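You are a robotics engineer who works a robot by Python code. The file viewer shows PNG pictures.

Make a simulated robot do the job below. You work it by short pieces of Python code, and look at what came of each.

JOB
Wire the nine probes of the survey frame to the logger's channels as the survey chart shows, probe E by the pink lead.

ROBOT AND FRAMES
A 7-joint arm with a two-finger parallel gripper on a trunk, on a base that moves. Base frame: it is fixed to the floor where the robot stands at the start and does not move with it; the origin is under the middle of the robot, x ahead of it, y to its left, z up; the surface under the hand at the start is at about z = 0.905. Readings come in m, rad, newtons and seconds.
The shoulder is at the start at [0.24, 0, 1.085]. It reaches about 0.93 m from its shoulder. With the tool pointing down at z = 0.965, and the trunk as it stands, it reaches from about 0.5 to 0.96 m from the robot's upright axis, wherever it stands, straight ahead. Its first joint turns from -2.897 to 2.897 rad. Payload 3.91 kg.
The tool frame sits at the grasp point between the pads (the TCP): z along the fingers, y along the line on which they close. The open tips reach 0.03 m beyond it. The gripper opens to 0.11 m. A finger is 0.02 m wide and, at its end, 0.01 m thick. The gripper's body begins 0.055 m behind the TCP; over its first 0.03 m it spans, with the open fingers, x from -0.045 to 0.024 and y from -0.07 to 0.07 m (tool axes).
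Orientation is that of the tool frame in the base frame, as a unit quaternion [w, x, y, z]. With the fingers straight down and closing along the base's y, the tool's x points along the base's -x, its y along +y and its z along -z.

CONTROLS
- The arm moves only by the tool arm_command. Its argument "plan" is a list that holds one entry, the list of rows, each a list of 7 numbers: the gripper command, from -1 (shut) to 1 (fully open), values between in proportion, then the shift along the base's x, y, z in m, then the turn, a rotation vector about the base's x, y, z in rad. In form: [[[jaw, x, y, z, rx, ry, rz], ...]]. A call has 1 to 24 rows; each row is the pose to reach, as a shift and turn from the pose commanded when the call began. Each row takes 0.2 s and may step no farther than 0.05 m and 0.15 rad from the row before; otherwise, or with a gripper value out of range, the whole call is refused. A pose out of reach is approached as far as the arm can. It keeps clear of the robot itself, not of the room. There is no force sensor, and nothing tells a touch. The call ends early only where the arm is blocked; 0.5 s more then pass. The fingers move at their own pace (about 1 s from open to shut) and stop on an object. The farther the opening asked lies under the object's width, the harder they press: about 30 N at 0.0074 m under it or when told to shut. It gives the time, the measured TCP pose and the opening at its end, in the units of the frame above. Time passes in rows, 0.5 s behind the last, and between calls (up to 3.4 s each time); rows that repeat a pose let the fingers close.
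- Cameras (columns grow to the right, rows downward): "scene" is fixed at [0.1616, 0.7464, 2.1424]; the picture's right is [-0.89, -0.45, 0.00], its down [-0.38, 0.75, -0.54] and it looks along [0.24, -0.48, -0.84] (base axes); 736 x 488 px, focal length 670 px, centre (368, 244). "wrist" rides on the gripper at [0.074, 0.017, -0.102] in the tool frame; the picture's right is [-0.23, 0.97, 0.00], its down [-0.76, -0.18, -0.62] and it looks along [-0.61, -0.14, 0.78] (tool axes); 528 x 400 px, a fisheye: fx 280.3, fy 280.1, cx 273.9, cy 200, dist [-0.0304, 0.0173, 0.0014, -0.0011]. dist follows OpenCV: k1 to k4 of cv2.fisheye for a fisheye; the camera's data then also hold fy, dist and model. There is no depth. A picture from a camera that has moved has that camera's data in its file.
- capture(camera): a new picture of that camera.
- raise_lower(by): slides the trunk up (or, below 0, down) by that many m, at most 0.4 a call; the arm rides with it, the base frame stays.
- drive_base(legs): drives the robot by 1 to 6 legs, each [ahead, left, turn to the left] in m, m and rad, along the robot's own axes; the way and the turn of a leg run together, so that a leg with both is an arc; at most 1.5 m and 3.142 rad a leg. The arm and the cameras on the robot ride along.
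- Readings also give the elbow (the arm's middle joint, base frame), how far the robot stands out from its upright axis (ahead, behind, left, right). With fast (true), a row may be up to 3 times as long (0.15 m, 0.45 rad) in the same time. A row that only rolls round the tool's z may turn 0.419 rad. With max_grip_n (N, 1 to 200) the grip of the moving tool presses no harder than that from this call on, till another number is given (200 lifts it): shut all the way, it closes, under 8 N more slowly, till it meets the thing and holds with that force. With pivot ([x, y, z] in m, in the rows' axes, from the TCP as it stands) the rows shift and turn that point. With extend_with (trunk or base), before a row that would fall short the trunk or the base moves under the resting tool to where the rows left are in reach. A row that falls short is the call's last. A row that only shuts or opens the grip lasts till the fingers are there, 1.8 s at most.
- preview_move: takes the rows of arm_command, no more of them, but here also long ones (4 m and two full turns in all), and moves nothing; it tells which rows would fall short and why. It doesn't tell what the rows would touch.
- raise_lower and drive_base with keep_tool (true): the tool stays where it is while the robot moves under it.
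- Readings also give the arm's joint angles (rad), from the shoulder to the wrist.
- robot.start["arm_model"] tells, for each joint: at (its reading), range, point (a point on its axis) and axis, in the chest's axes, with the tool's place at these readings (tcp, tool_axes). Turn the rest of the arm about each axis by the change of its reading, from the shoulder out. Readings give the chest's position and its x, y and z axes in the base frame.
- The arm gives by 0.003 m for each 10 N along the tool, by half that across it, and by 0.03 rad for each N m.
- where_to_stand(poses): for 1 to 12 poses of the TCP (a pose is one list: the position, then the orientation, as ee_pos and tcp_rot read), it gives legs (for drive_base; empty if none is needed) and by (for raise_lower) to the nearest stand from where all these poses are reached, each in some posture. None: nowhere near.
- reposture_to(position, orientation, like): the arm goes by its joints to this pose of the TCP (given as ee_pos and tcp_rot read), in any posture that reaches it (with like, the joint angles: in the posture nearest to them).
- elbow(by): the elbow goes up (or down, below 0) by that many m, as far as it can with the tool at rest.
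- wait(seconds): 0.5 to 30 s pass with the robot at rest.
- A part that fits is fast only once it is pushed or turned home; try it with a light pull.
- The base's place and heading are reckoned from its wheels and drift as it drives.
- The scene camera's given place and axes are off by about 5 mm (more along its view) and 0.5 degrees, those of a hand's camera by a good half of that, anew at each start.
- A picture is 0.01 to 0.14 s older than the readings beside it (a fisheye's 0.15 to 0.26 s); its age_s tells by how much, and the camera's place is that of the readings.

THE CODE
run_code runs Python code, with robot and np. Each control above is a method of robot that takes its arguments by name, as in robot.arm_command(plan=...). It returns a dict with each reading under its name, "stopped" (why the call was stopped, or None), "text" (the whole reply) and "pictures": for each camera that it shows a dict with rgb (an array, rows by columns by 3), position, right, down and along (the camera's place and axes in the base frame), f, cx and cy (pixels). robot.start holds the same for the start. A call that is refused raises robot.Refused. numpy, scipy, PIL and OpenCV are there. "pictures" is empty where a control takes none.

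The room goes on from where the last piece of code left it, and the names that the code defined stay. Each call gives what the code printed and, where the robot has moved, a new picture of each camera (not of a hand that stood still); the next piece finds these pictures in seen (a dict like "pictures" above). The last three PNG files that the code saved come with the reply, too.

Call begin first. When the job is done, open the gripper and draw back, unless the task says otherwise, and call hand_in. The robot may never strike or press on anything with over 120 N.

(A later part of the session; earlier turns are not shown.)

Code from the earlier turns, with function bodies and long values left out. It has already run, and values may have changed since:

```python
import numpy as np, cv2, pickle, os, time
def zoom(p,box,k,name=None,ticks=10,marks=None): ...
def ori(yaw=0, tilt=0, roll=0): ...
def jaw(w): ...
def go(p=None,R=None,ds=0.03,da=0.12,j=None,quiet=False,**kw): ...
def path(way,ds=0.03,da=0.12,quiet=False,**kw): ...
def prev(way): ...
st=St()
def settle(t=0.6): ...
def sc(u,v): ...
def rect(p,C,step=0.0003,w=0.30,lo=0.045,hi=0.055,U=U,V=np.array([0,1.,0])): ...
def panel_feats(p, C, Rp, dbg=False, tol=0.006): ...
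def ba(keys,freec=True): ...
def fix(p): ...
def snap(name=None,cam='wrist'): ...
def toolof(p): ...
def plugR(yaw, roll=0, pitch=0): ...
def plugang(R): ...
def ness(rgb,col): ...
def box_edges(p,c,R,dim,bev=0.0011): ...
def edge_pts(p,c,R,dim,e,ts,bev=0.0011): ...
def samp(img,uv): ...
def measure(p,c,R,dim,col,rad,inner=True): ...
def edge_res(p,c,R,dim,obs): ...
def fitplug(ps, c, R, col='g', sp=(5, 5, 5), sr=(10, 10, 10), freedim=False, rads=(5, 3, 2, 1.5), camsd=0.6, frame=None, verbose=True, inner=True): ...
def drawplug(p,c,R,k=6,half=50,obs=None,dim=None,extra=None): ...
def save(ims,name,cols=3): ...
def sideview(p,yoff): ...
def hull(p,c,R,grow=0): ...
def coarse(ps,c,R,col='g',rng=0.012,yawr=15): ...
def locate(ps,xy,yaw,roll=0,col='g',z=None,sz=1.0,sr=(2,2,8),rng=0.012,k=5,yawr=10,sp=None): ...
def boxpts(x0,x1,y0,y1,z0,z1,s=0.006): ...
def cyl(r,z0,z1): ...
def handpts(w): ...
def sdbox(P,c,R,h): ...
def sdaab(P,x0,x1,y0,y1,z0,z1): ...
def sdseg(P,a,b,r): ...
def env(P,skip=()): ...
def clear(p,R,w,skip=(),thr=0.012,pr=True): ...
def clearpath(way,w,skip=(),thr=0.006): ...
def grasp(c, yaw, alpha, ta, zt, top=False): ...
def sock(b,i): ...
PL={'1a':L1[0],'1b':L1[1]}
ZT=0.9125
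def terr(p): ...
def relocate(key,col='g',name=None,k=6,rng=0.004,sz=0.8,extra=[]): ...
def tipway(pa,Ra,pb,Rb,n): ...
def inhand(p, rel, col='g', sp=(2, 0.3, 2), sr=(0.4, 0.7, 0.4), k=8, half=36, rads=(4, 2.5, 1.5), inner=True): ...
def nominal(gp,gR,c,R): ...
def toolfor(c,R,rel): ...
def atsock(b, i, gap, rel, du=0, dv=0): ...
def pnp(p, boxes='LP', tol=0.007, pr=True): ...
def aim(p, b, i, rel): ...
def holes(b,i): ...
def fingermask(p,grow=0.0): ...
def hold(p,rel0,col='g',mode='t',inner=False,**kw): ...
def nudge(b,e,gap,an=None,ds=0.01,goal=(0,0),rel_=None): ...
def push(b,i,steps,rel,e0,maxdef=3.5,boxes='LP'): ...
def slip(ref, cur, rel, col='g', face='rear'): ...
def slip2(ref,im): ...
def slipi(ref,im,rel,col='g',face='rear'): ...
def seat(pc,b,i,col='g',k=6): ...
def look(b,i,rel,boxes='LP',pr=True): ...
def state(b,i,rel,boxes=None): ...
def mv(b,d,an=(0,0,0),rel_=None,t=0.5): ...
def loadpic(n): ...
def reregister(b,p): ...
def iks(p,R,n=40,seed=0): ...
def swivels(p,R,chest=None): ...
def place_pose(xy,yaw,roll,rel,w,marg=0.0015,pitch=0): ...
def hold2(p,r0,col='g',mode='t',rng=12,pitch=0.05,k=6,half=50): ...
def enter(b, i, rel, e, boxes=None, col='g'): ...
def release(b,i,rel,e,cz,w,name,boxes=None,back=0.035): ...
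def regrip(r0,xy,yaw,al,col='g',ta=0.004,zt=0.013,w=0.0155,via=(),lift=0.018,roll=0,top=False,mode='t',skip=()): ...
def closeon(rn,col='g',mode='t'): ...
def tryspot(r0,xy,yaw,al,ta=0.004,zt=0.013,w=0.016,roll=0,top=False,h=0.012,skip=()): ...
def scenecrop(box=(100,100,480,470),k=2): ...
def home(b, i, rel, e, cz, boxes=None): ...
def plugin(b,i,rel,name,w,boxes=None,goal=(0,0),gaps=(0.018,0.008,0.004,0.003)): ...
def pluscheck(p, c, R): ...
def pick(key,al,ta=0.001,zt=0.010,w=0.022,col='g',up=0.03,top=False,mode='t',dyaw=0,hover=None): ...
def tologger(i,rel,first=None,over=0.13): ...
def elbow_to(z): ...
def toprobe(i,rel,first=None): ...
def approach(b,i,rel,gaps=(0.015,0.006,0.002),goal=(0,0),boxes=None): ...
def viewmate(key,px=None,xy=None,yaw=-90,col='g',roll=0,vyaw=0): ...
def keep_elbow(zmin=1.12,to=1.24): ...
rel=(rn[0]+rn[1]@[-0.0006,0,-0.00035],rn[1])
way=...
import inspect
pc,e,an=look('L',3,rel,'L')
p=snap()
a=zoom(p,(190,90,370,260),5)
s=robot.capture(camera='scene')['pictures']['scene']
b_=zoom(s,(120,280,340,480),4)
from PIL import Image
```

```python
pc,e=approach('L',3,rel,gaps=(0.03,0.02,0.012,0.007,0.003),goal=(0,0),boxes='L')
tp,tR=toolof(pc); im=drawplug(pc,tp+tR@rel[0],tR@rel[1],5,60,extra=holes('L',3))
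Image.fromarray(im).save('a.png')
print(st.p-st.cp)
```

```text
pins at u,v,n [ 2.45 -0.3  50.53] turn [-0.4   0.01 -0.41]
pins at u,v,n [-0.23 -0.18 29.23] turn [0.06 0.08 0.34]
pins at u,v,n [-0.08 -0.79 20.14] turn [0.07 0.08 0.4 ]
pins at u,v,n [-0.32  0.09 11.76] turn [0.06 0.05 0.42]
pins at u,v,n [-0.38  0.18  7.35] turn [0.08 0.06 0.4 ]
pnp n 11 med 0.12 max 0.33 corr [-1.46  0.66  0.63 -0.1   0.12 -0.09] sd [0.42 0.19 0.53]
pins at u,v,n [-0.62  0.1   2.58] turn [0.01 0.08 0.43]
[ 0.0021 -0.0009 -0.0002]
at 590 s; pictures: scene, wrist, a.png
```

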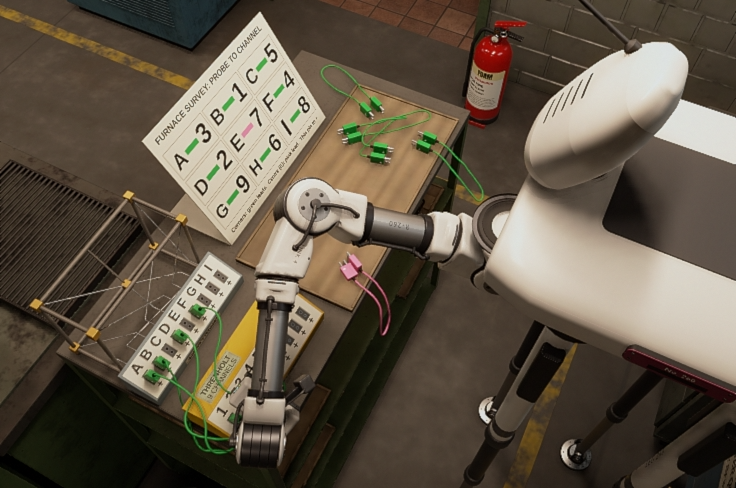

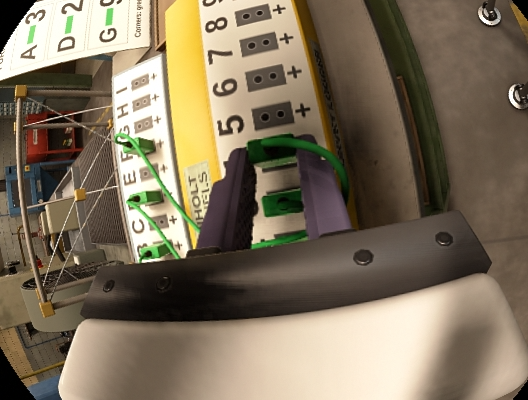

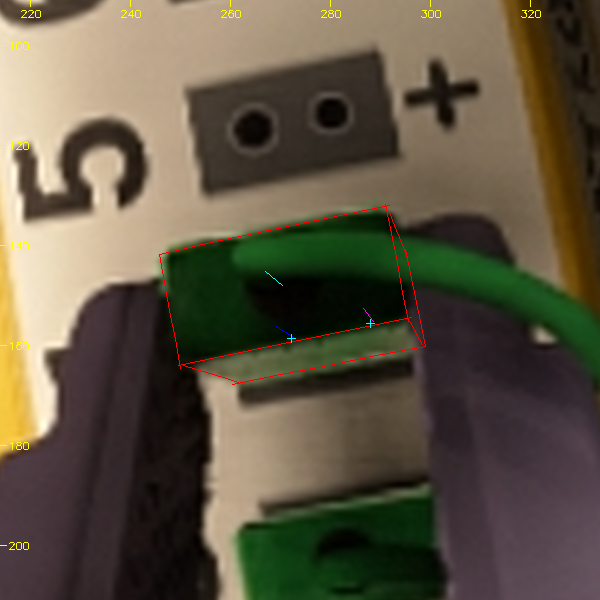

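```python
nudge('L',e,0.002,None,goal=(0,0),rel_=rel,ds=0.008); pc,e,an=look('L',3,rel,'L')
e,pc,ims,cz=enter('L',3,rel,e,'L'); print(e,cz)
save(ims,'a.png')
```

```text
pnp n 11 med 0.12 max 0.37 corr [ 0.6   0.23  0.17 -0.09  0.06 -0.04] sd [0.4  0.19 0.52]
pins at u,v,n [ 0.47 -0.17  2.59] turn [0.11 0.05 0.42]
cmd -0.3 at [ 0.04 -0.85 -1.2 ] turn [0.04 0.1  0.42] lag -0.93 w 0.0244 meas n -0.6
cmd -3.1 at [-0.36 -0.54 -3.54] turn [-0.19  0.1   0.53] lag -0.40 w 0.0244 meas n -0.3
cmd -6.0 at [-0.3  -0.59 -4.97] turn [-0.08  0.24  0.53] lag 1.03 w 0.0244 meas n 0.7
[-0.298  -0.5901 -4.9661] -6.000000000000001
at 594 s; pictures: scene, wrist, a.png
```

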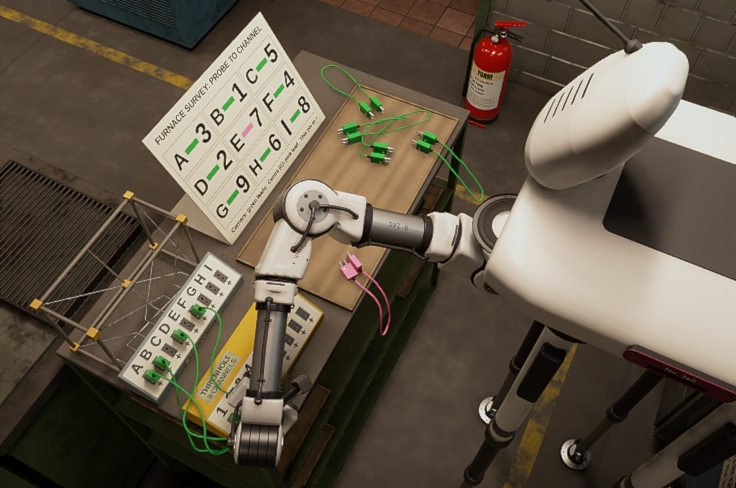

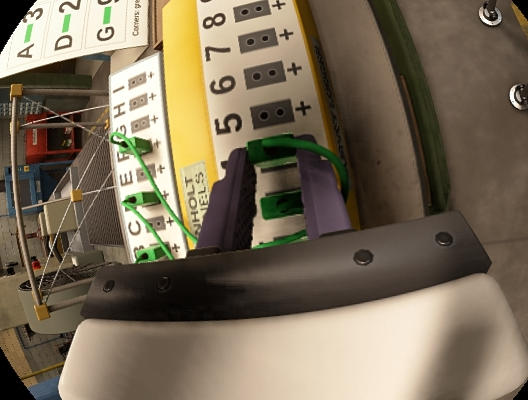

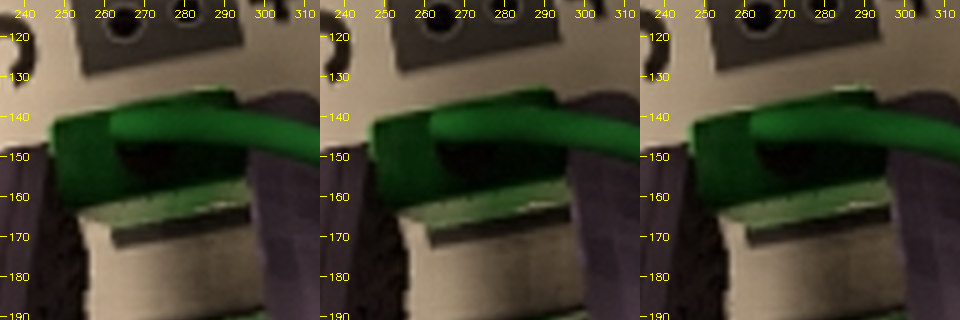

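```python
e,pc,cz=home('L',3,rel,e,cz,'L'); print(e,cz)
tp,tR=toolof(pc); im2=drawplug(pc,tp+tR@rel[0],tR@rel[1],5,60); Image.fromarray(im2).save('a.png')
```

```text
cmd -8.5 at [-0.19 -0.61 -7.75] turn [-0.19  0.28  0.45] lag 0.75 w 0.0244 meas n 1.6
cmd -11.0 at [-0.16 -0.59 -9.19] turn [-0.29  0.27  0.47] lag 1.81 w 0.0244 meas n 2.3
cmd -13.5 at [ -0.16  -0.63 -10.47] turn [-0.24 -0.11  0.31] lag 3.03 w 0.0244 meas n 3.3
cmd -16.0 at [ -0.23  -0.68 -13.4 ] turn [-0.42 -0.17  0.34] lag 2.60 w 0.0244 meas n 2.5
cmd -18.5 at [ -0.14  -0.59 -14.98] turn [-0.29 -0.04  0.3 ] lag 3.52 w 0.0244 meas n 3.0
cmd -21.0 at [ -0.15  -0.59 -15.19] turn [-0.37 -0.1   0.36] lag 5.81 w 0.0244 meas n 5.2
cmd -23.0 at [ -0.1   -0.59 -15.21] turn [-0.42 -0.03  0.35] lag 7.79 w 0.0244 meas n 7.1
[ -0.0959  -0.5935 -15.2081] -23.0
at 601 s; pictures: scene, wrist, a.png
```

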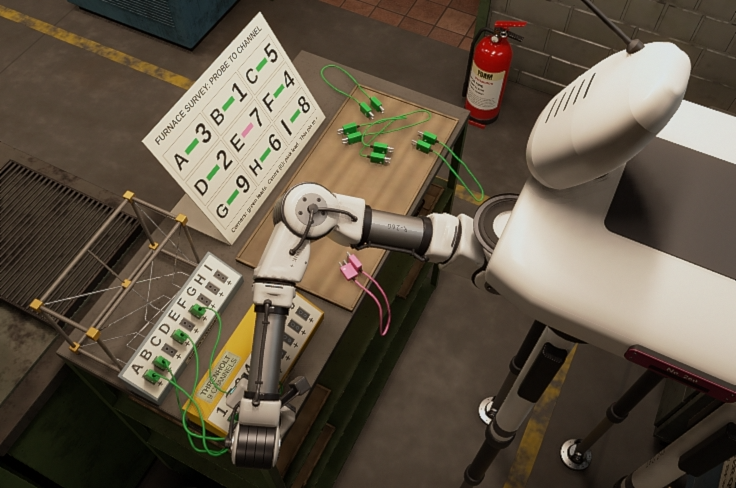

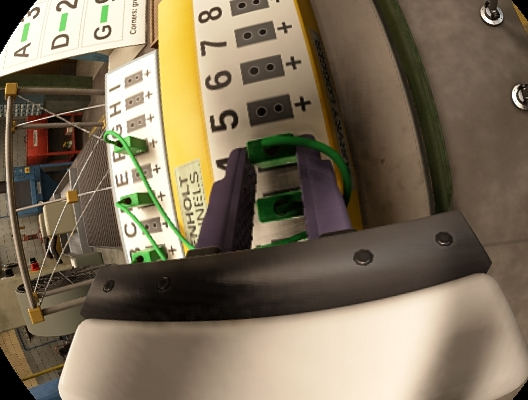

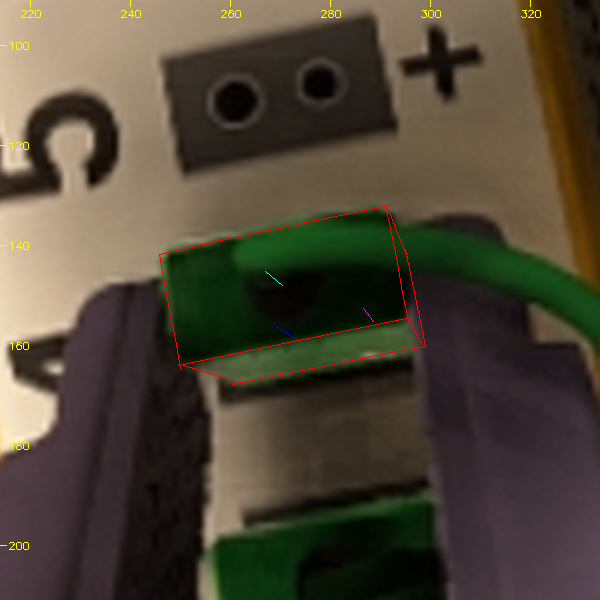

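```python
pc=release('L',3,rel,e,cz,0.031,'ch4','L')
Image.fromarray(zoom(pc,(190,60,390,260),4)).save('a.png')
```

```text
cmd -13.9 at [ -0.04  -0.58 -15.35] turn [-0.1  -0.05  0.27] lag -1.44 w 0.0244 meas n -1.8
cmd -15.2 at [ -0.05  -0.59 -15.37] turn [-0.08 -0.08  0.29] lag -0.17 w 0.0244 meas n -0.5
open 0.0309
pnp n 11 med 0.12 max 0.23 corr [-0.73 -0.4   0.13 -0.06  0.07 -0.1 ] sd [0.54 0.29 0.67]
at 608 s; pictures: scene, wrist, a.png
```

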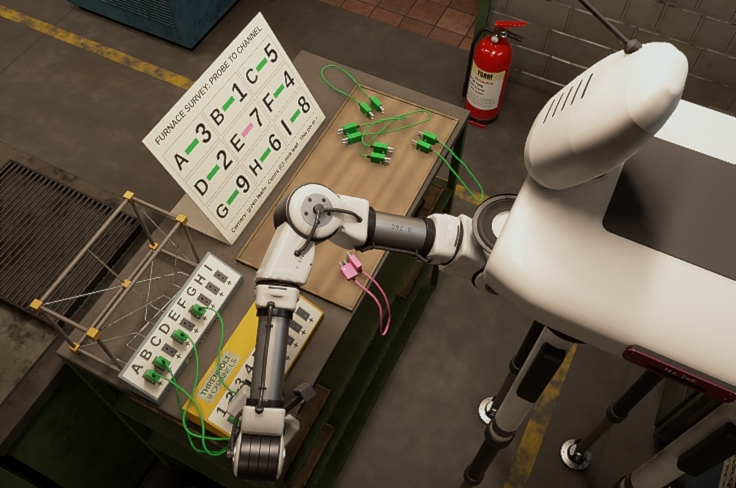

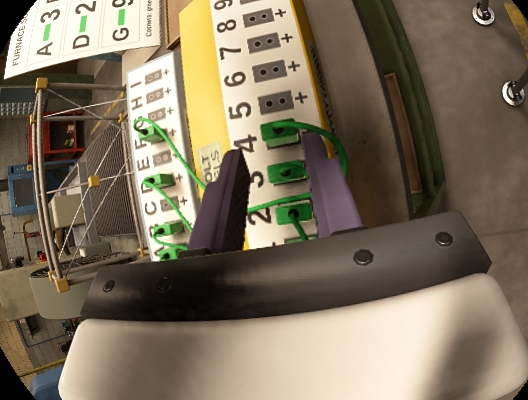

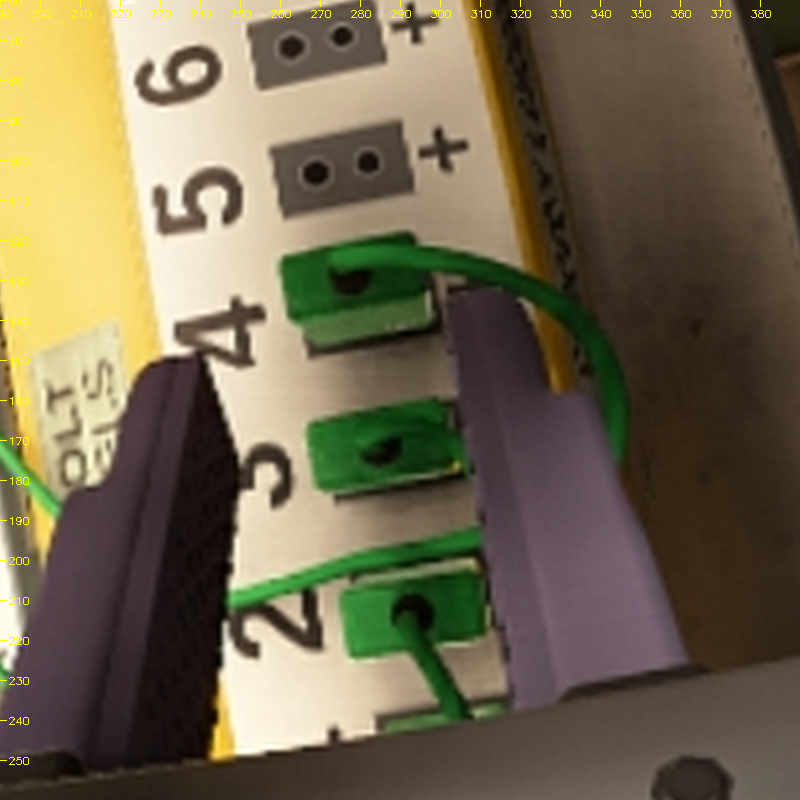

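```python
go(st.cp-st.cR[:,2]*0.03+[0,0,0.02],ds=0.012,quiet=True)
way=[([0.55,0.53,1.12],ori(10,0)),([0.58,0.30,1.12],ori(0,0))]
print(prev(way))
path(way,ds=0.03); settle()
p=snap('over')
print(PL.keys())
```

```text
every row is in reach
t 613.3 p [0.5807 0.2984 1.1199] perr [ 0.7 -1.6 -0.1] rerr [ 0.34 -0.11 -0.  ] w 0.0309 q [ 0.53  1.88 -1.24  1.98  1.99 -1.72  1.53] elb [0.5365, -0.056, 1.2548] stop None
dict_keys(['6a', '6b', '7a', '7b', '8a', '8b', '9a', '9b', 'pa', 'pb', 'B', 'ch1', 'D', 'ch2', 'A', 'ch3', 'F', 'ch4'])
at 614 s; pictures: scene, wrist
```

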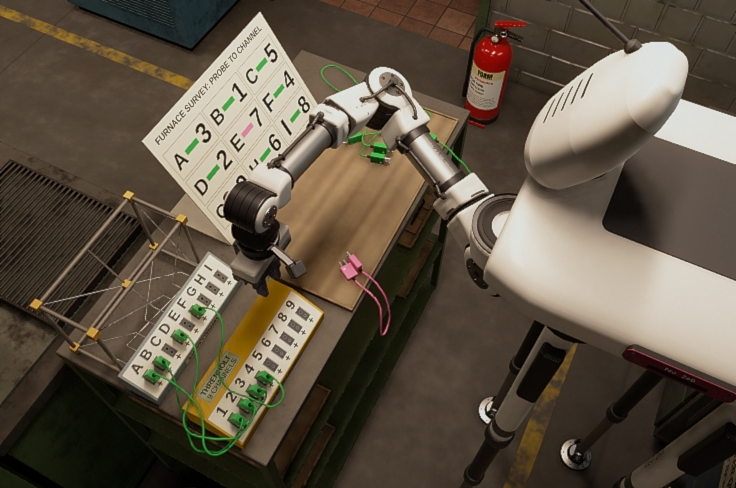

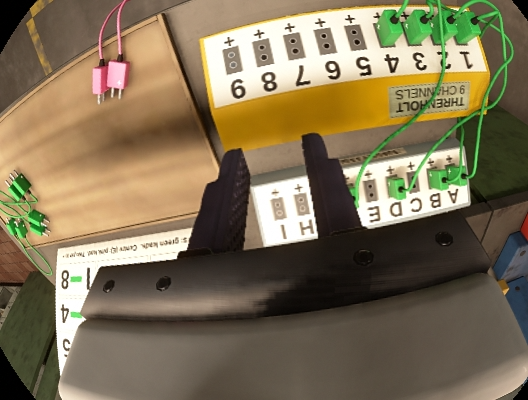

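```python
c,R=PL['6a']; print(c,plugang(R))
g=grasp(c,plugang(R)[0],54,0.004,ZT+0.013)
way=[([0.60,0.0,1.10],ori(0,0)),([0.53,-0.26,1.03],ori(-4,10))]
print(prev(way+[(g[0]+[0,0,0.03],g[1]),g]))
clear(*g,0.021,skip=['6a'],thr=0.01)
path(way,ds=0.035,j=jaw(0.07)); settle(); p=snap('l6')
```

```text
[ 0.5149 -0.2526  0.9229] [-3.8283 -0.4486 -0.8344]
would fall short: row 3 (row 3: the arm would meet the robot's body; short by 0.028 m and 0.332 rad; another posture of the arm reaches the last pose; with extend_with the robot looks for a place from which the rows are in reach)
clear [(4.9, 'finger', 'tray'), (5.0, 'finger', '6b')]
t 617.9 p [ 0.5316 -0.2614  1.0295] perr [ 1.6 -1.4 -0.5] rerr [ 0.16  0.12 -0.36] w 0.0309 q [ 1.88  1.52 -1.3   2.    1.61 -1.67  0.19] elb [0.1476, -0.2642, 1.1337] stop None
at 619 s; pictures: scene, wrist
```

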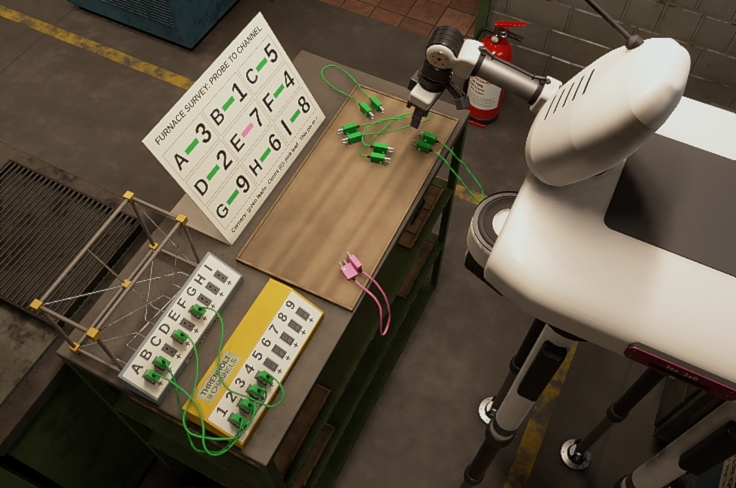

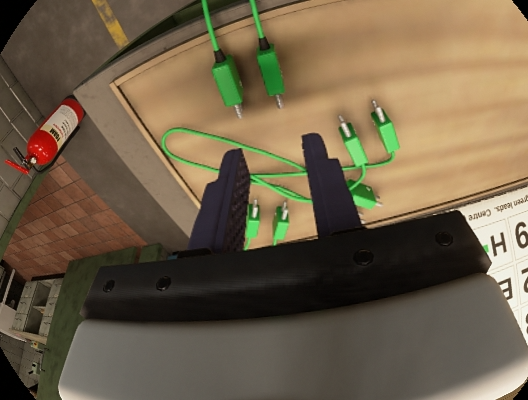

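```python
for k in ('6a','6b'):
    c,R=PL[k]; c2,R2,im=locate([p],c[:2],plugang(R)[0],0,'g',rng=0.006,yawr=6,sr=(4,6,8),sz=2,k=6); print(k,c2,plugang(R2)); pluscheck(p,c2,R2)
elbow_to(1.25)
c,R=PL['6a']
for al in (54,50,45,40):
    g=grasp(c,plugang(R)[0],al,0.004,ZT+0.013); print(al,prev([(g[0]+[0,0,0.03],g[1]),g])[:200])
print(st.r['elbow'],st.q,st.chest)
```

```text
plug [ 0.5142 -0.2543  0.9274] yaw,roll,pitch [-3.9 -1.1 -1.1] n [89] med 0.12 sd [0.32 0.07 0.77 0.25 0.66 0.26]
6a [ 0.5142 -0.2543  0.9274] [-3.9152 -1.0787 -1.0832]
plus: thin side 62 thick side 47 (view 2 deg) OK
plug [ 0.5124 -0.2856  0.9269] yaw,roll,pitch [-3.8  1.1 -0.3] n [91] med 0.17 sd [0.27 0.17 0.69 0.3  0.6  0.31]
6b [ 0.5124 -0.2856  0.9269] [-3.7877  1.0877 -0.3311]
plus: thin side 66 thick side 35 (view 13 deg) OK
elbow [0.1344, -0.2474, 1.2372] None q [ 1.94  1.83 -1.5   2.    1.82 -1.35  0.14]
54 would fall short: row 1 (row 1: the arm would meet the robot's body; short by 0.033 m and 0.384 rad; another posture of the arm reaches the last pose; with extend_with the robot looks for a place from
50 would fall short: row 1 (row 1: the arm would meet the robot's body; short by 0.033 m and 0.349 rad; another posture of the arm reaches the last pose; with extend_with the robot looks for a place from
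45 would fall short: row 1 (row 1: the arm would meet the robot's body; short by 0.025 m and 0.244 rad; another posture of the arm reaches the last pose; with extend_with the robot looks for a place from
40 would fall short: row 1 (row 1: the arm would meet the robot's body; short by 0.015 m and 0.122 rad; another posture of the arm reaches the last pose; with extend_with the robot looks for a place from
[0.1344, -0.2474, 1.2372] [ 1.937  1.833 -1.499  1.998  1.817 -1.354  0.143] [0.1268 0.089  1.142 ]
at 620 s; pictures: scene, wrist
```

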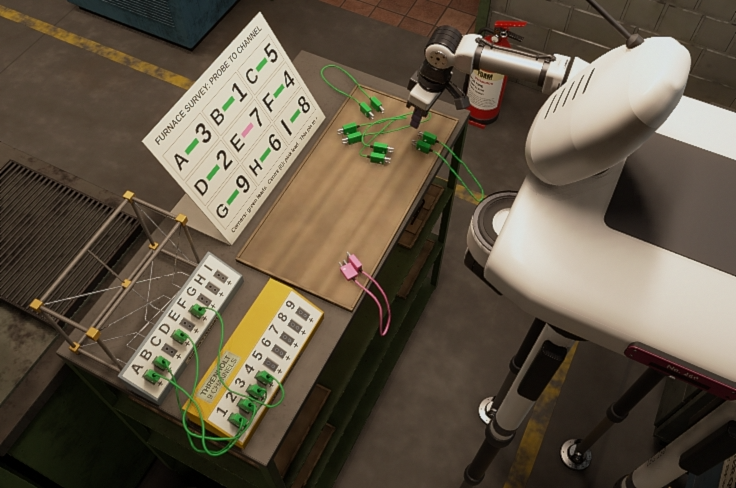

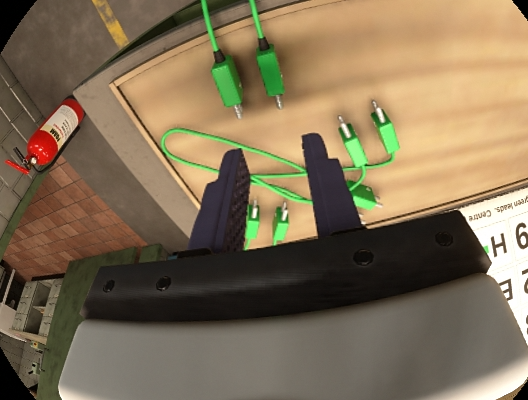

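```python
elbow_to(1.40)
for al in (54,50):
    g=grasp(c,plugang(R)[0],al,0.004,ZT+0.013); print(al,prev([(g[0]+[0,0,0.03],g[1]),g])[:200])
print(st.r['elbow'],st.q,st.chest)
```

```text
elbow [0.1377, -0.2355, 1.2709] None q [ 1.94  1.94 -1.56  2.    1.89 -1.26  0.11]
54 would fall short: row 1 (row 1: the arm would meet the robot's body; short by 0.033 m and 0.384 rad; another posture of the arm reaches the last pose; with extend_with the robot looks for a place from
50 would fall short: row 1 (row 1: the arm would meet the robot's body; short by 0.031 m and 0.332 rad; another posture of the arm reaches the last pose; with extend_with the robot looks for a place from
[0.1377, -0.2355, 1.2709] [ 1.941  1.941 -1.562  1.997  1.894 -1.257  0.112] [0.1254 0.0906 1.1407]
at 620 s; pictures: scene, wrist
```

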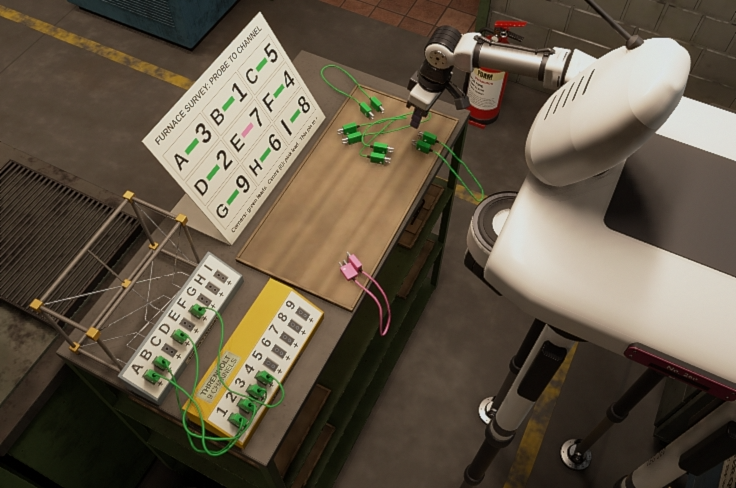

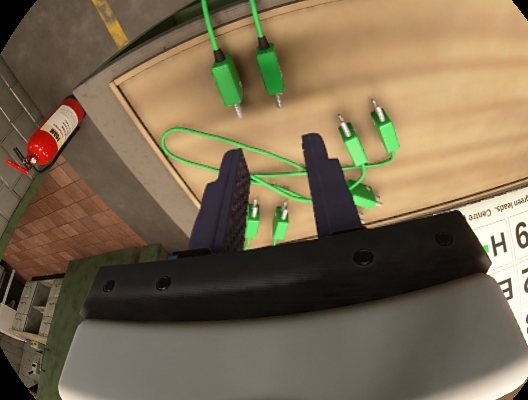

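```python
elbow_to(1.2)
g=grasp(c,plugang(R)[0],22,0.002,ZT+0.009); print(prev([(g[0]+[0,0,0.03],g[1]),g])[:200])
r0,r1,ims=pick('6a',22,ta=0.002,zt=0.009,w=0.022)
save(ims,'a.png')
```

```text
elbow [0.1337, -0.2538, 1.2054] None q [ 1.93  1.74 -1.44  2.    1.76 -1.45  0.16]
every row is in reach
plug [ 0.5144 -0.2528  0.9254] yaw,roll,pitch [-3.4  1.4 -0.4] n [114] med 0.17 sd [0.36 0.06 0.36 0.22 0.43 0.21]
clear [(4.2, 'finger', '6b'), (5.3, 'finger', 'tray')]
t 625.6 p [ 0.5066 -0.2534  0.9493] perr [ 2.6124 -1.2382 -0.0155] rerr [-0.02 -0.03 -0.07] w 0.0219 q [ 2.06  1.1  -1.31  2.18  1.28 -1.66  0.05] elb [0.1064, -0.2121, 0.9855] stop None
width 0.0117
in hand: shift a,w,t [-1.5   1.69  0.02] turn [ 0.01 -0.    0.01] n 50 med 0.25 c [ 1.5 -0.  24.3]
   total shift [-1.5   1.69  0.02]
at 628 s; pictures: scene, wrist, a.png
```

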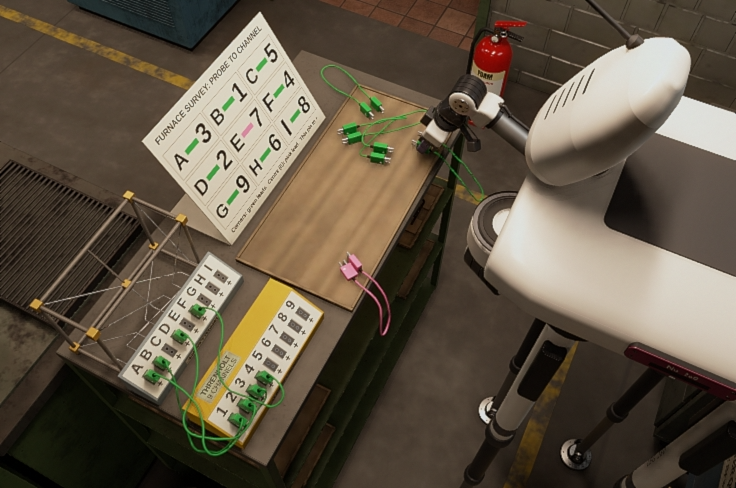

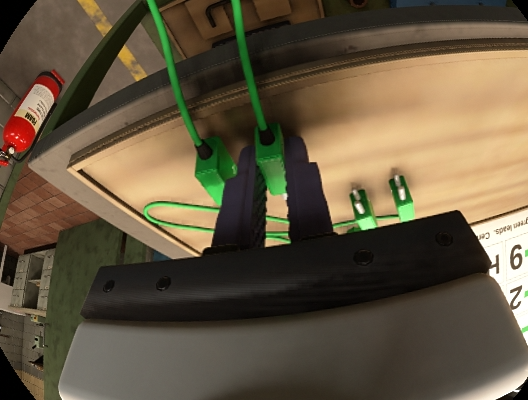

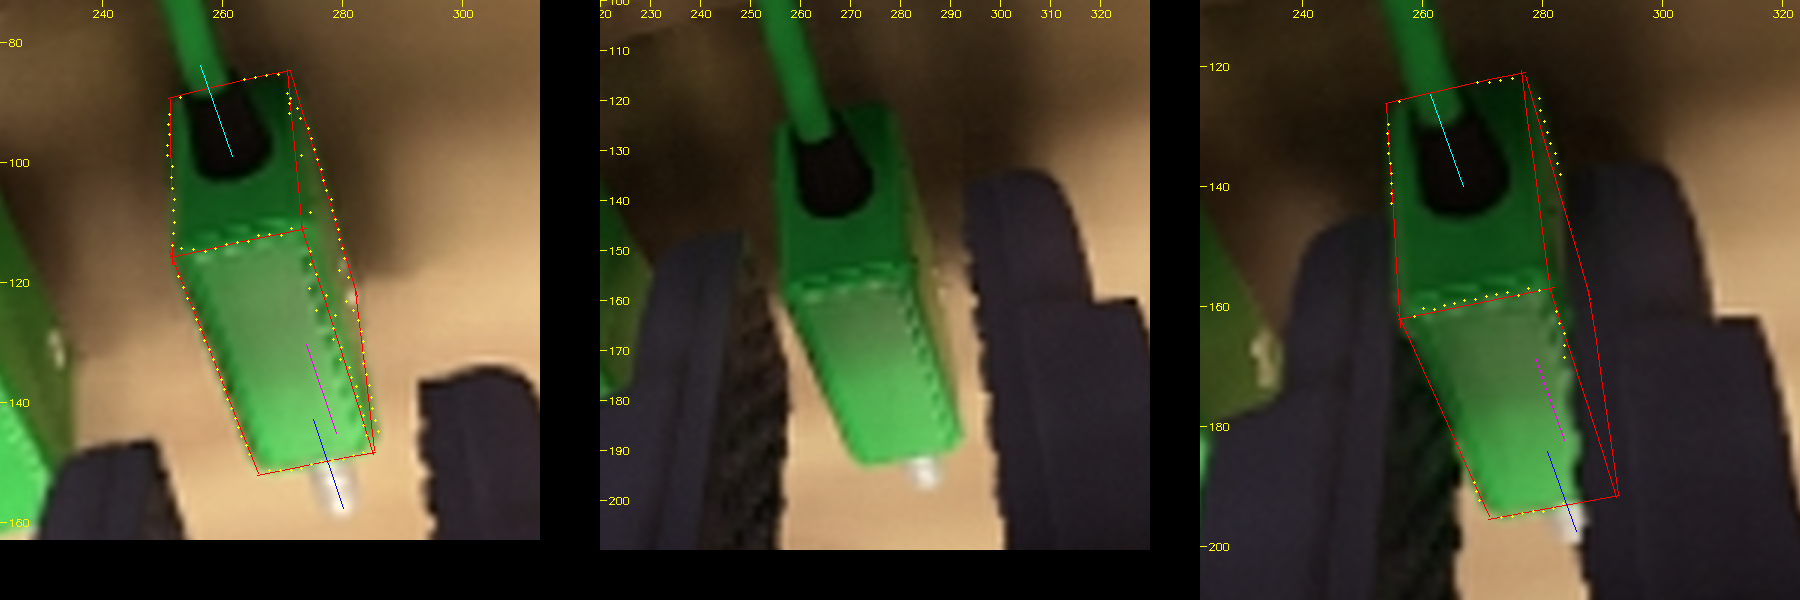

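```python
PL.pop('6a')
go(st.cp+[0,0,0.032],ds=0.012,quiet=True); elbow_to(1.22)
ga=toolfor(np.array([0.545,-0.12,ZT+0.012+0.032]),plugR(12,0),r1)
gb=toolfor(np.array([0.588,0.0,ZT+0.012+0.018]),plugR(30,0),r1)
print(prev([ga,gb]))
path([ga,gb],ds=0.016); keep_elbow(1.15,1.22); settle()
```

```text
elbow [0.1038, -0.2289, 1.0195] None q [ 2.04  1.2  -1.27  2.18  1.37 -1.64  0.09]
every row is in reach
t 633.4 p [ 0.5839 -0.0053  0.9665] perr [ 2.6067 -1.4579  0.8688] rerr [-0.14  0.13 -0.27] w 0.0117 q [ 1.58  1.2  -1.36  2.42  1.37 -1.61  0.23] elb [0.2567, -0.2472, 1.0145] stop None
elbow [0.236, -0.2644, 1.2198] None q [ 1.64  1.79 -1.61  2.42  1.58 -1.01  0.29]
at 635 s; pictures: scene, wrist
```

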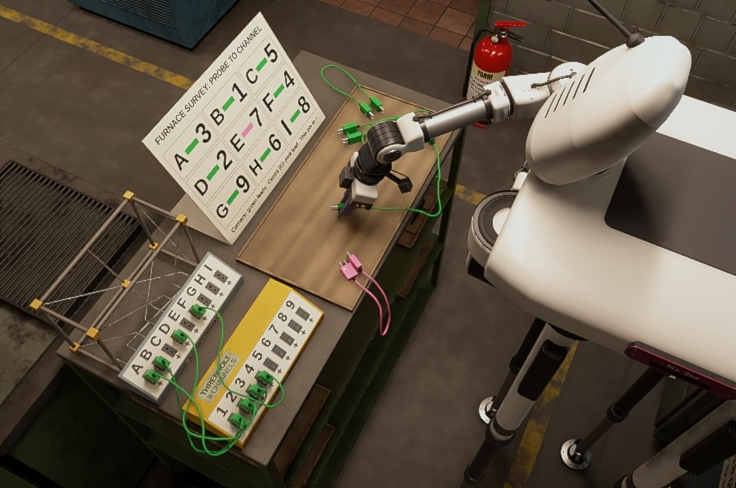

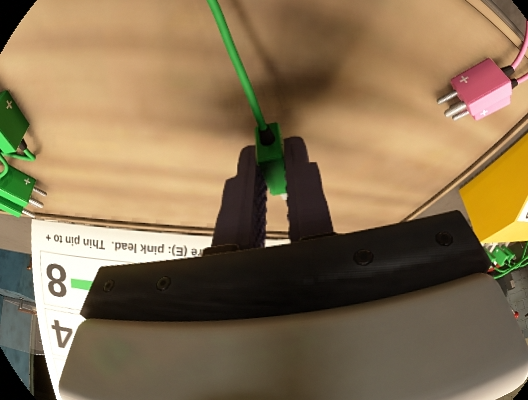

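```python
rn,ims=regrip(r1,[0.588,0.0],30,55,lift=0.0)
rel,im=closeon(rn)
save(ims+[im],'a.png'); print(st.r['elbow'])
```

```text
clear [(4.8, 'finger', 'tray'), (10.8, 'finger', 'table')]
t 641.0 p [ 0.572  -0.0112  0.9423] perr [ 1.8181 -0.9127 -0.4073] rerr [-0.02  0.01 -0.09] w 0.0158 q [ 2.03  1.47 -1.83  2.53  1.28 -0.55  0.01] elb [0.1026, -0.2466, 1.0913] stop None
width 0.012
in hand: shift a,w,t [ 0.35 -0.3   0.13] turn [-0.   -0.    0.01] n 40 med 0.23 c [ 2.6 -0.1 28.6]
   total shift [ 1.35 -0.3   0.13]
[0.1026, -0.2466, 1.0913]
at 643 s; pictures: scene, wrist, a.png
```

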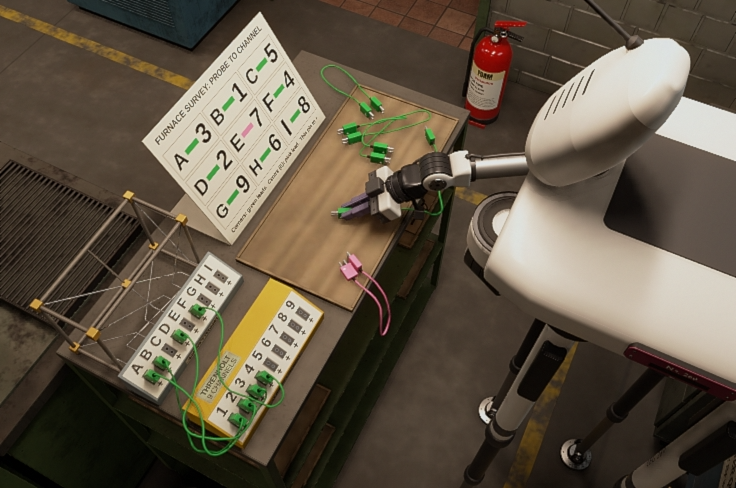

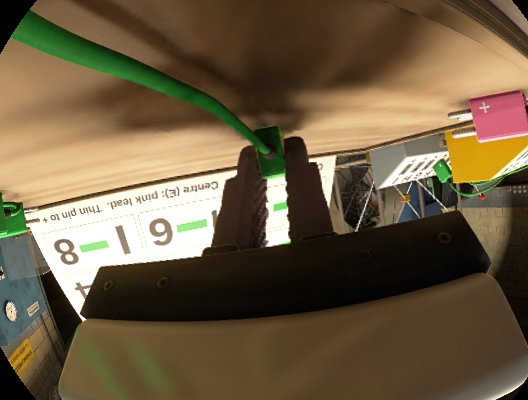

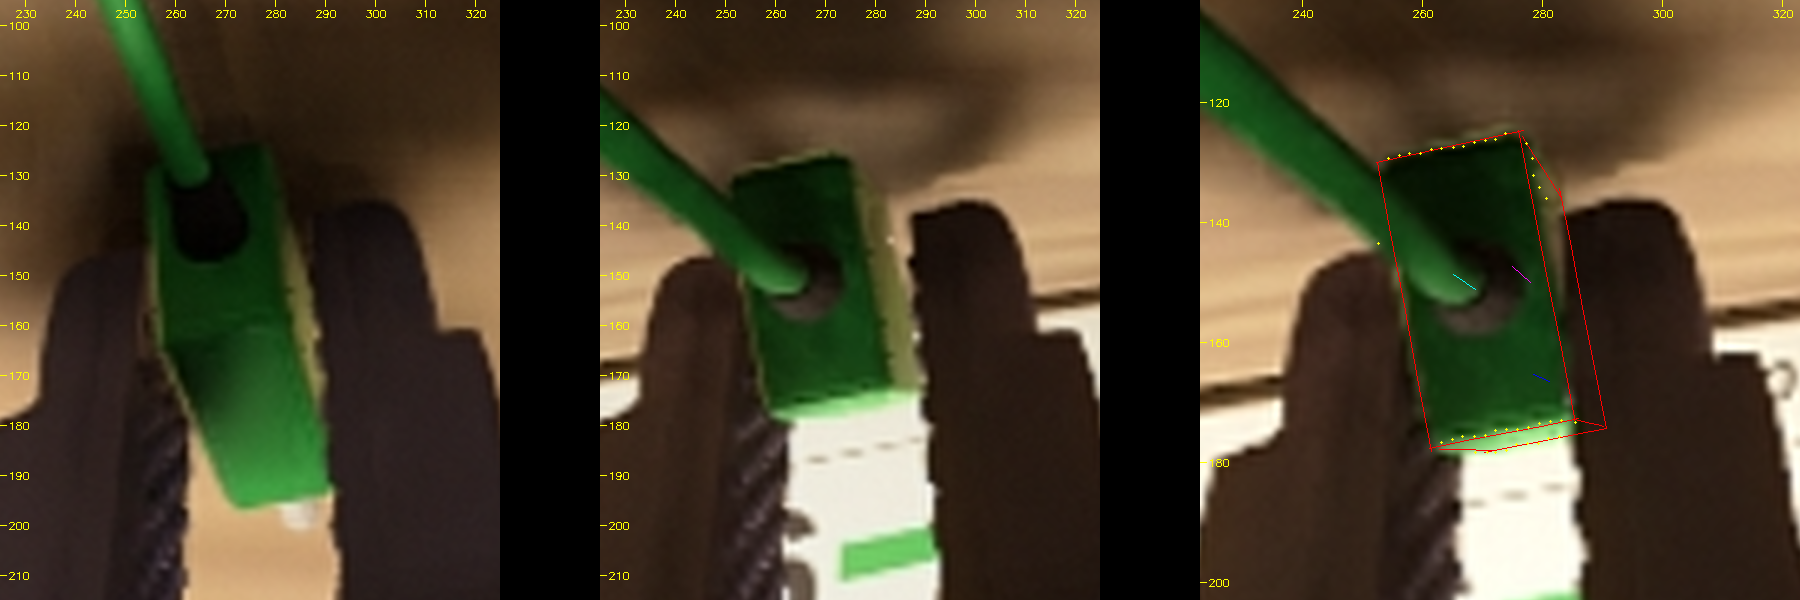

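```python
go(st.cp+[0.005,0.003,0.03],ds=0.012,quiet=True)
way=[([0.625,0.04,1.02],ori(15,15))]
clearpath(way,0.012); path(way,ds=0.014,quiet=True); keep_elbow(1.2,1.25)
PL.pop('6b')
pc,e,an=toprobe(2,rel,first=([0.655,0.14,1.06],ori(5,5)))
```

```text
path clear {}
path clear {}
clear [(5.4, 'finger', 'B'), (5.4, 'finger', 'D'), (7.7, 'finger', 'probe')]
t 653.8 p [0.6994 0.4489 1.0463] perr [ 1.9637 -1.6054 -0.1952] rerr [ 0.16 -0.07 -0.16] w 0.012 q [ 0.02  1.82 -1.59  1.28  1.9  -1.65  1.26] elb [0.574, 0.1131, 1.2199] stop None
pnp n 11 med 0.12 max 0.25 corr [0.   0.46 0.56 0.04 0.05 0.04] sd [0.41 0.29 0.46]
pins at u,v,n [ 1.16 -0.83 44.09] turn [ 0.03 -0.1  -0.28]
at 654 s; pictures: scene, wrist
```

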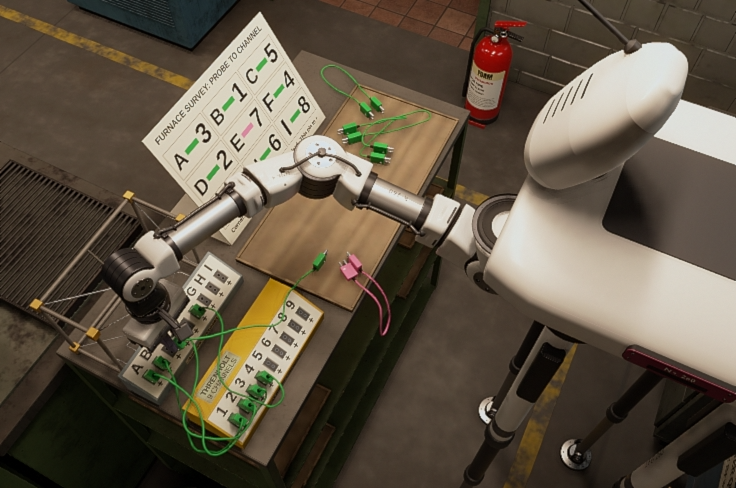

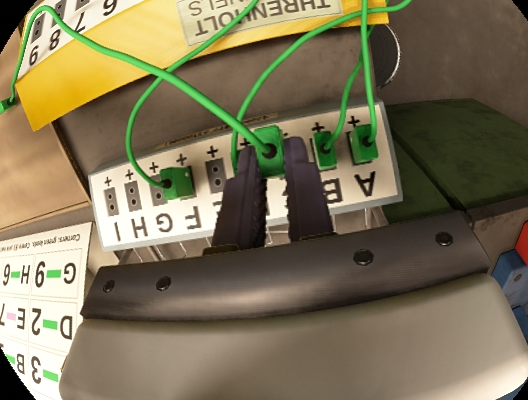

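```python
ok,ims=plugin('P',2,rel,'C',0.0155,gaps=(0.02,0.012,0.007,0.003)); print(ok); save(ims,'a.png')
```

```text
pins at u,v,n [ 1.15 -0.85 43.99] turn [ 0.01 -0.09 -0.27]
pins at u,v,n [-1.    1.4  20.15] turn [0.02 0.36 0.27]
pins at u,v,n [ 0.01 -0.34 12.45] turn [0.06 0.32 0.24]
pins at u,v,n [0.69 0.38 7.64] turn [0.04 0.33 0.29]
pnp n 10 med 0.13 max 1.95 corr [-0.17  1.13  1.06 -0.02  0.03  0.03] sd [0.27 0.19 0.36]
pins at u,v,n [0.79 0.08 1.88] turn [-0.02  0.45  0.26]
cmd -0.7 at [ 0.75 -0.45 -1.09] turn [-0.    0.37  0.23] lag -0.34 w 0.012 meas n -1.0
cmd -3.4 at [ 0.49  0.25 -2.63] turn [-0.02  0.6   0.37] lag 0.75 w 0.012 meas n 0.3
cmd -6.0 at [ 0.09 -0.05 -5.08] turn [-0.1   0.67  0.38] lag 0.92 w 0.012 meas n -0.9
cmd -8.5 at [ 0.03 -0.13 -7.5 ] turn [-0.03  0.58  0.34] lag 1.00 w 0.012 meas n -0.1
cmd -11.0 at [ 0.03 -0.13 -9.54] turn [-0.22  0.56  0.35] lag 1.46 w 0.012 meas n -0.1
cmd -13.5 at [ -0.02  -0.08 -10.24] turn [-0.05  0.67  0.34] lag 3.26 w 0.012 meas n 1.6
cmd -16.0 at [ -0.04  -0.1  -11.46] turn [0.06 0.7  0.34] lag 4.54 w 0.012 meas n 5.2
cmd -18.5 at [ -0.1   -0.14 -14.65] turn [-0.02  0.78  0.34] lag 3.85 w 0.012 meas n 3.8
cmd -21.0 at [ -0.1   -0.22 -16.03] turn [0.03 0.84 0.29] lag 4.97 w 0.012 meas n 4.1
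cmd -23.0 at [ -0.08  -0.12 -15.87] turn [0.04 0.91 0.34] lag 7.13 w 0.012 meas n 6.0
cmd -14.6 at [ -0.03  -0.18 -15.9 ] turn [0.01 0.54 0.25] lag -1.33 w 0.012 meas n -2.3
cmd -15.9 at [ -0.01  -0.22 -16.05] turn [0.01 0.59 0.26] lag -0.18 w 0.012 meas n -1.0
open 0.0158
pnp n 11 med 0.13 max 0.24 corr [-1.41  1.8   0.28 -0.01  0.07 -0.05] sd [0.39 0.26 0.46]
seat P 2 out by mm 1.61 n 77
True
at 676 s; pictures: scene, wrist, a.png
```

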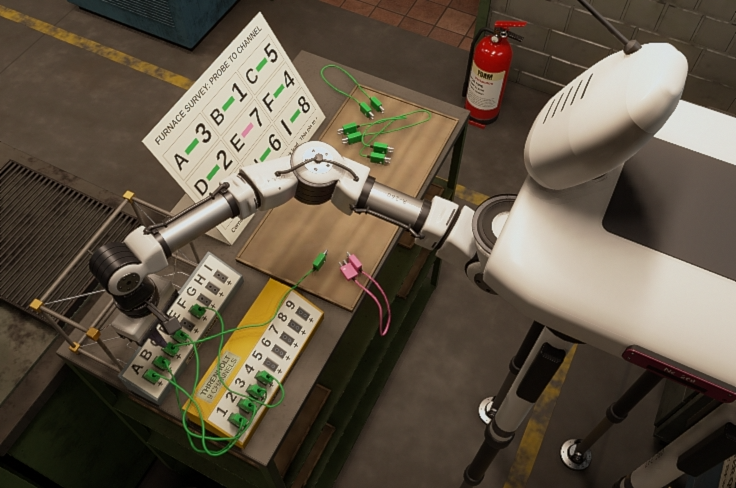

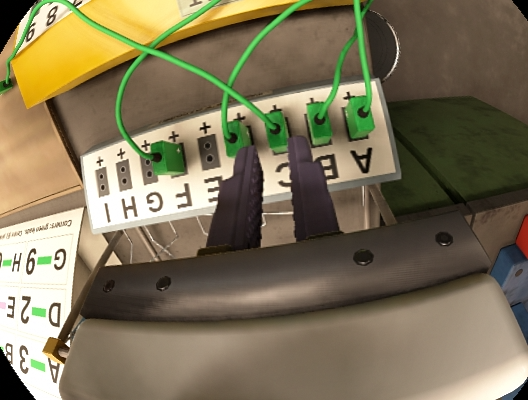

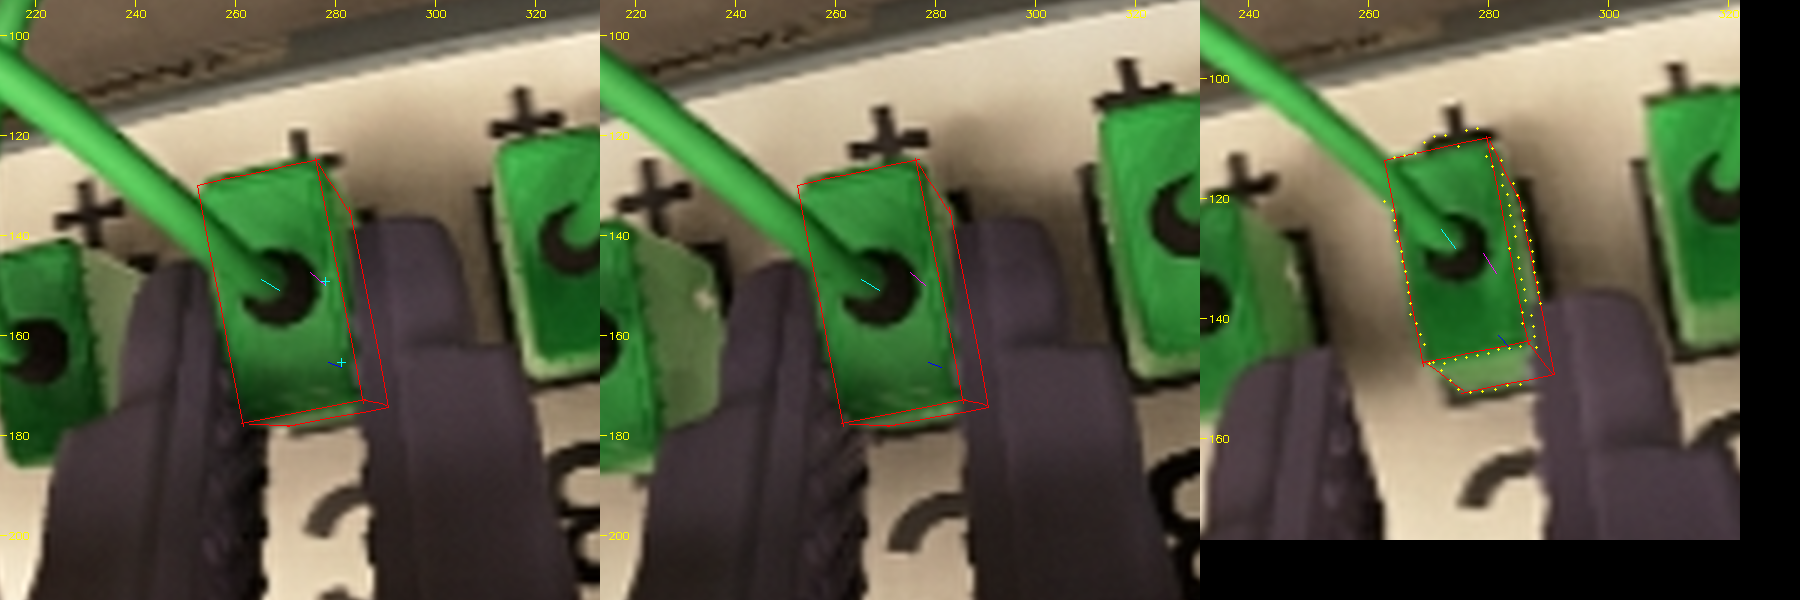

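```python
path([(st.cp+[-0.01,0,0.05],st.cR),([0.64,0.28,1.11],ori(0,0))],ds=0.03,quiet=True)
im=viewmate('6b',px=[320,261],yaw=-88)
Image.fromarray(im).save('a.png')
```

```text
plug [0.5792 0.1351 0.9261] yaw,roll,pitch [-94.6  -0.   -1.4] n [96] med 0.13 sd [0.09 0.34 0.56 0.39 0.57 0.54]
plus: thin side 71 thick side 17 (view 31 deg) OK
Traceback (most recent call last):
  File "code123", line 3, in <module>
    Image.fromarray(im).save('a.png')
    ~~~~~~~~~~~~~~~^^^^
AttributeError: 'list' object has no attribute '__array_interface__'
at 681 s; pictures: scene, wrist
```

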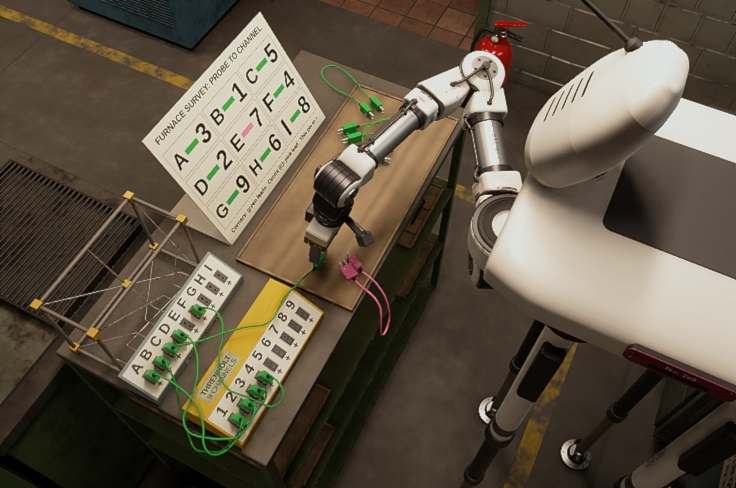

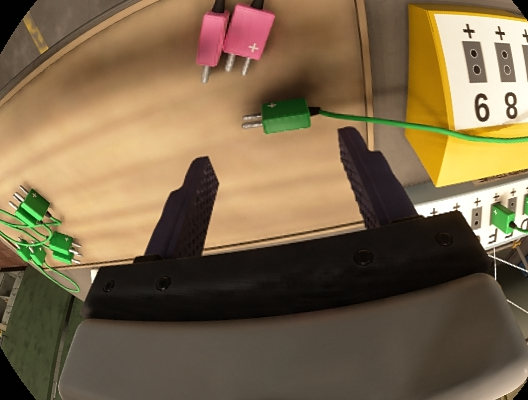

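```python
keep_elbow(1.2,1.25)
c,R=PL['6b']; g=grasp(c,plugang(R)[0]+5,28,0.001,ZT+0.010); print(prev([(g[0]+[0,0,0.05],g[1]),g]))
go(g[0]+[0,0,0.07],g[1],j=jaw(0.022),quiet=True)
r0,r1,ims=pick('6b',28,w=0.022,dyaw=5)
go(st.cp+[0,0,0.03],ds=0.012,quiet=True); settle()
rel,im=hold2(snap(),r0,rng=5); save(ims+[im],'a.png',cols=2); PL.pop('6b'); print(st.q)
```

```text
every row is in reach
plug [0.5813 0.1359 0.9245] yaw,roll,pitch [-94.7  -1.4  -0.3] n [119] med 0.16 sd [0.46 0.05 0.36 0.21 0.48 0.19]
clear [(5.3, 'finger', 'tray')]
t 686.7 p [0.5823 0.1474 0.9493] perr [ 2.2277 -1.6604  0.3116] rerr [ 0.01  0.04 -0.1 ] w 0.0217 q [ 0.58  2.15 -1.93  2.21  1.83 -1.46  3.01] elb [0.5009, -0.0503, 1.3224] stop None
width 0.0117
in hand: shift a,w,t [-1.22  0.44 -0.18] turn [0.01 0.   0.01] n 52 med 0.28 c [ 0.8  0.2 26.8]
   total shift [-1.22  0.44 -0.18]
in hand: shift a,w,t [-0.99  0.33 -0.07] turn [-0.    0.    0.01] n 57 med 0.16 c [ 0.7  0.1 27. ]
   total shift [-0.99  0.33 -0.07]
[ 0.646  2.121 -1.798  2.204  1.845 -1.571  2.993]
at 690 s; pictures: scene, wrist, a.png
```

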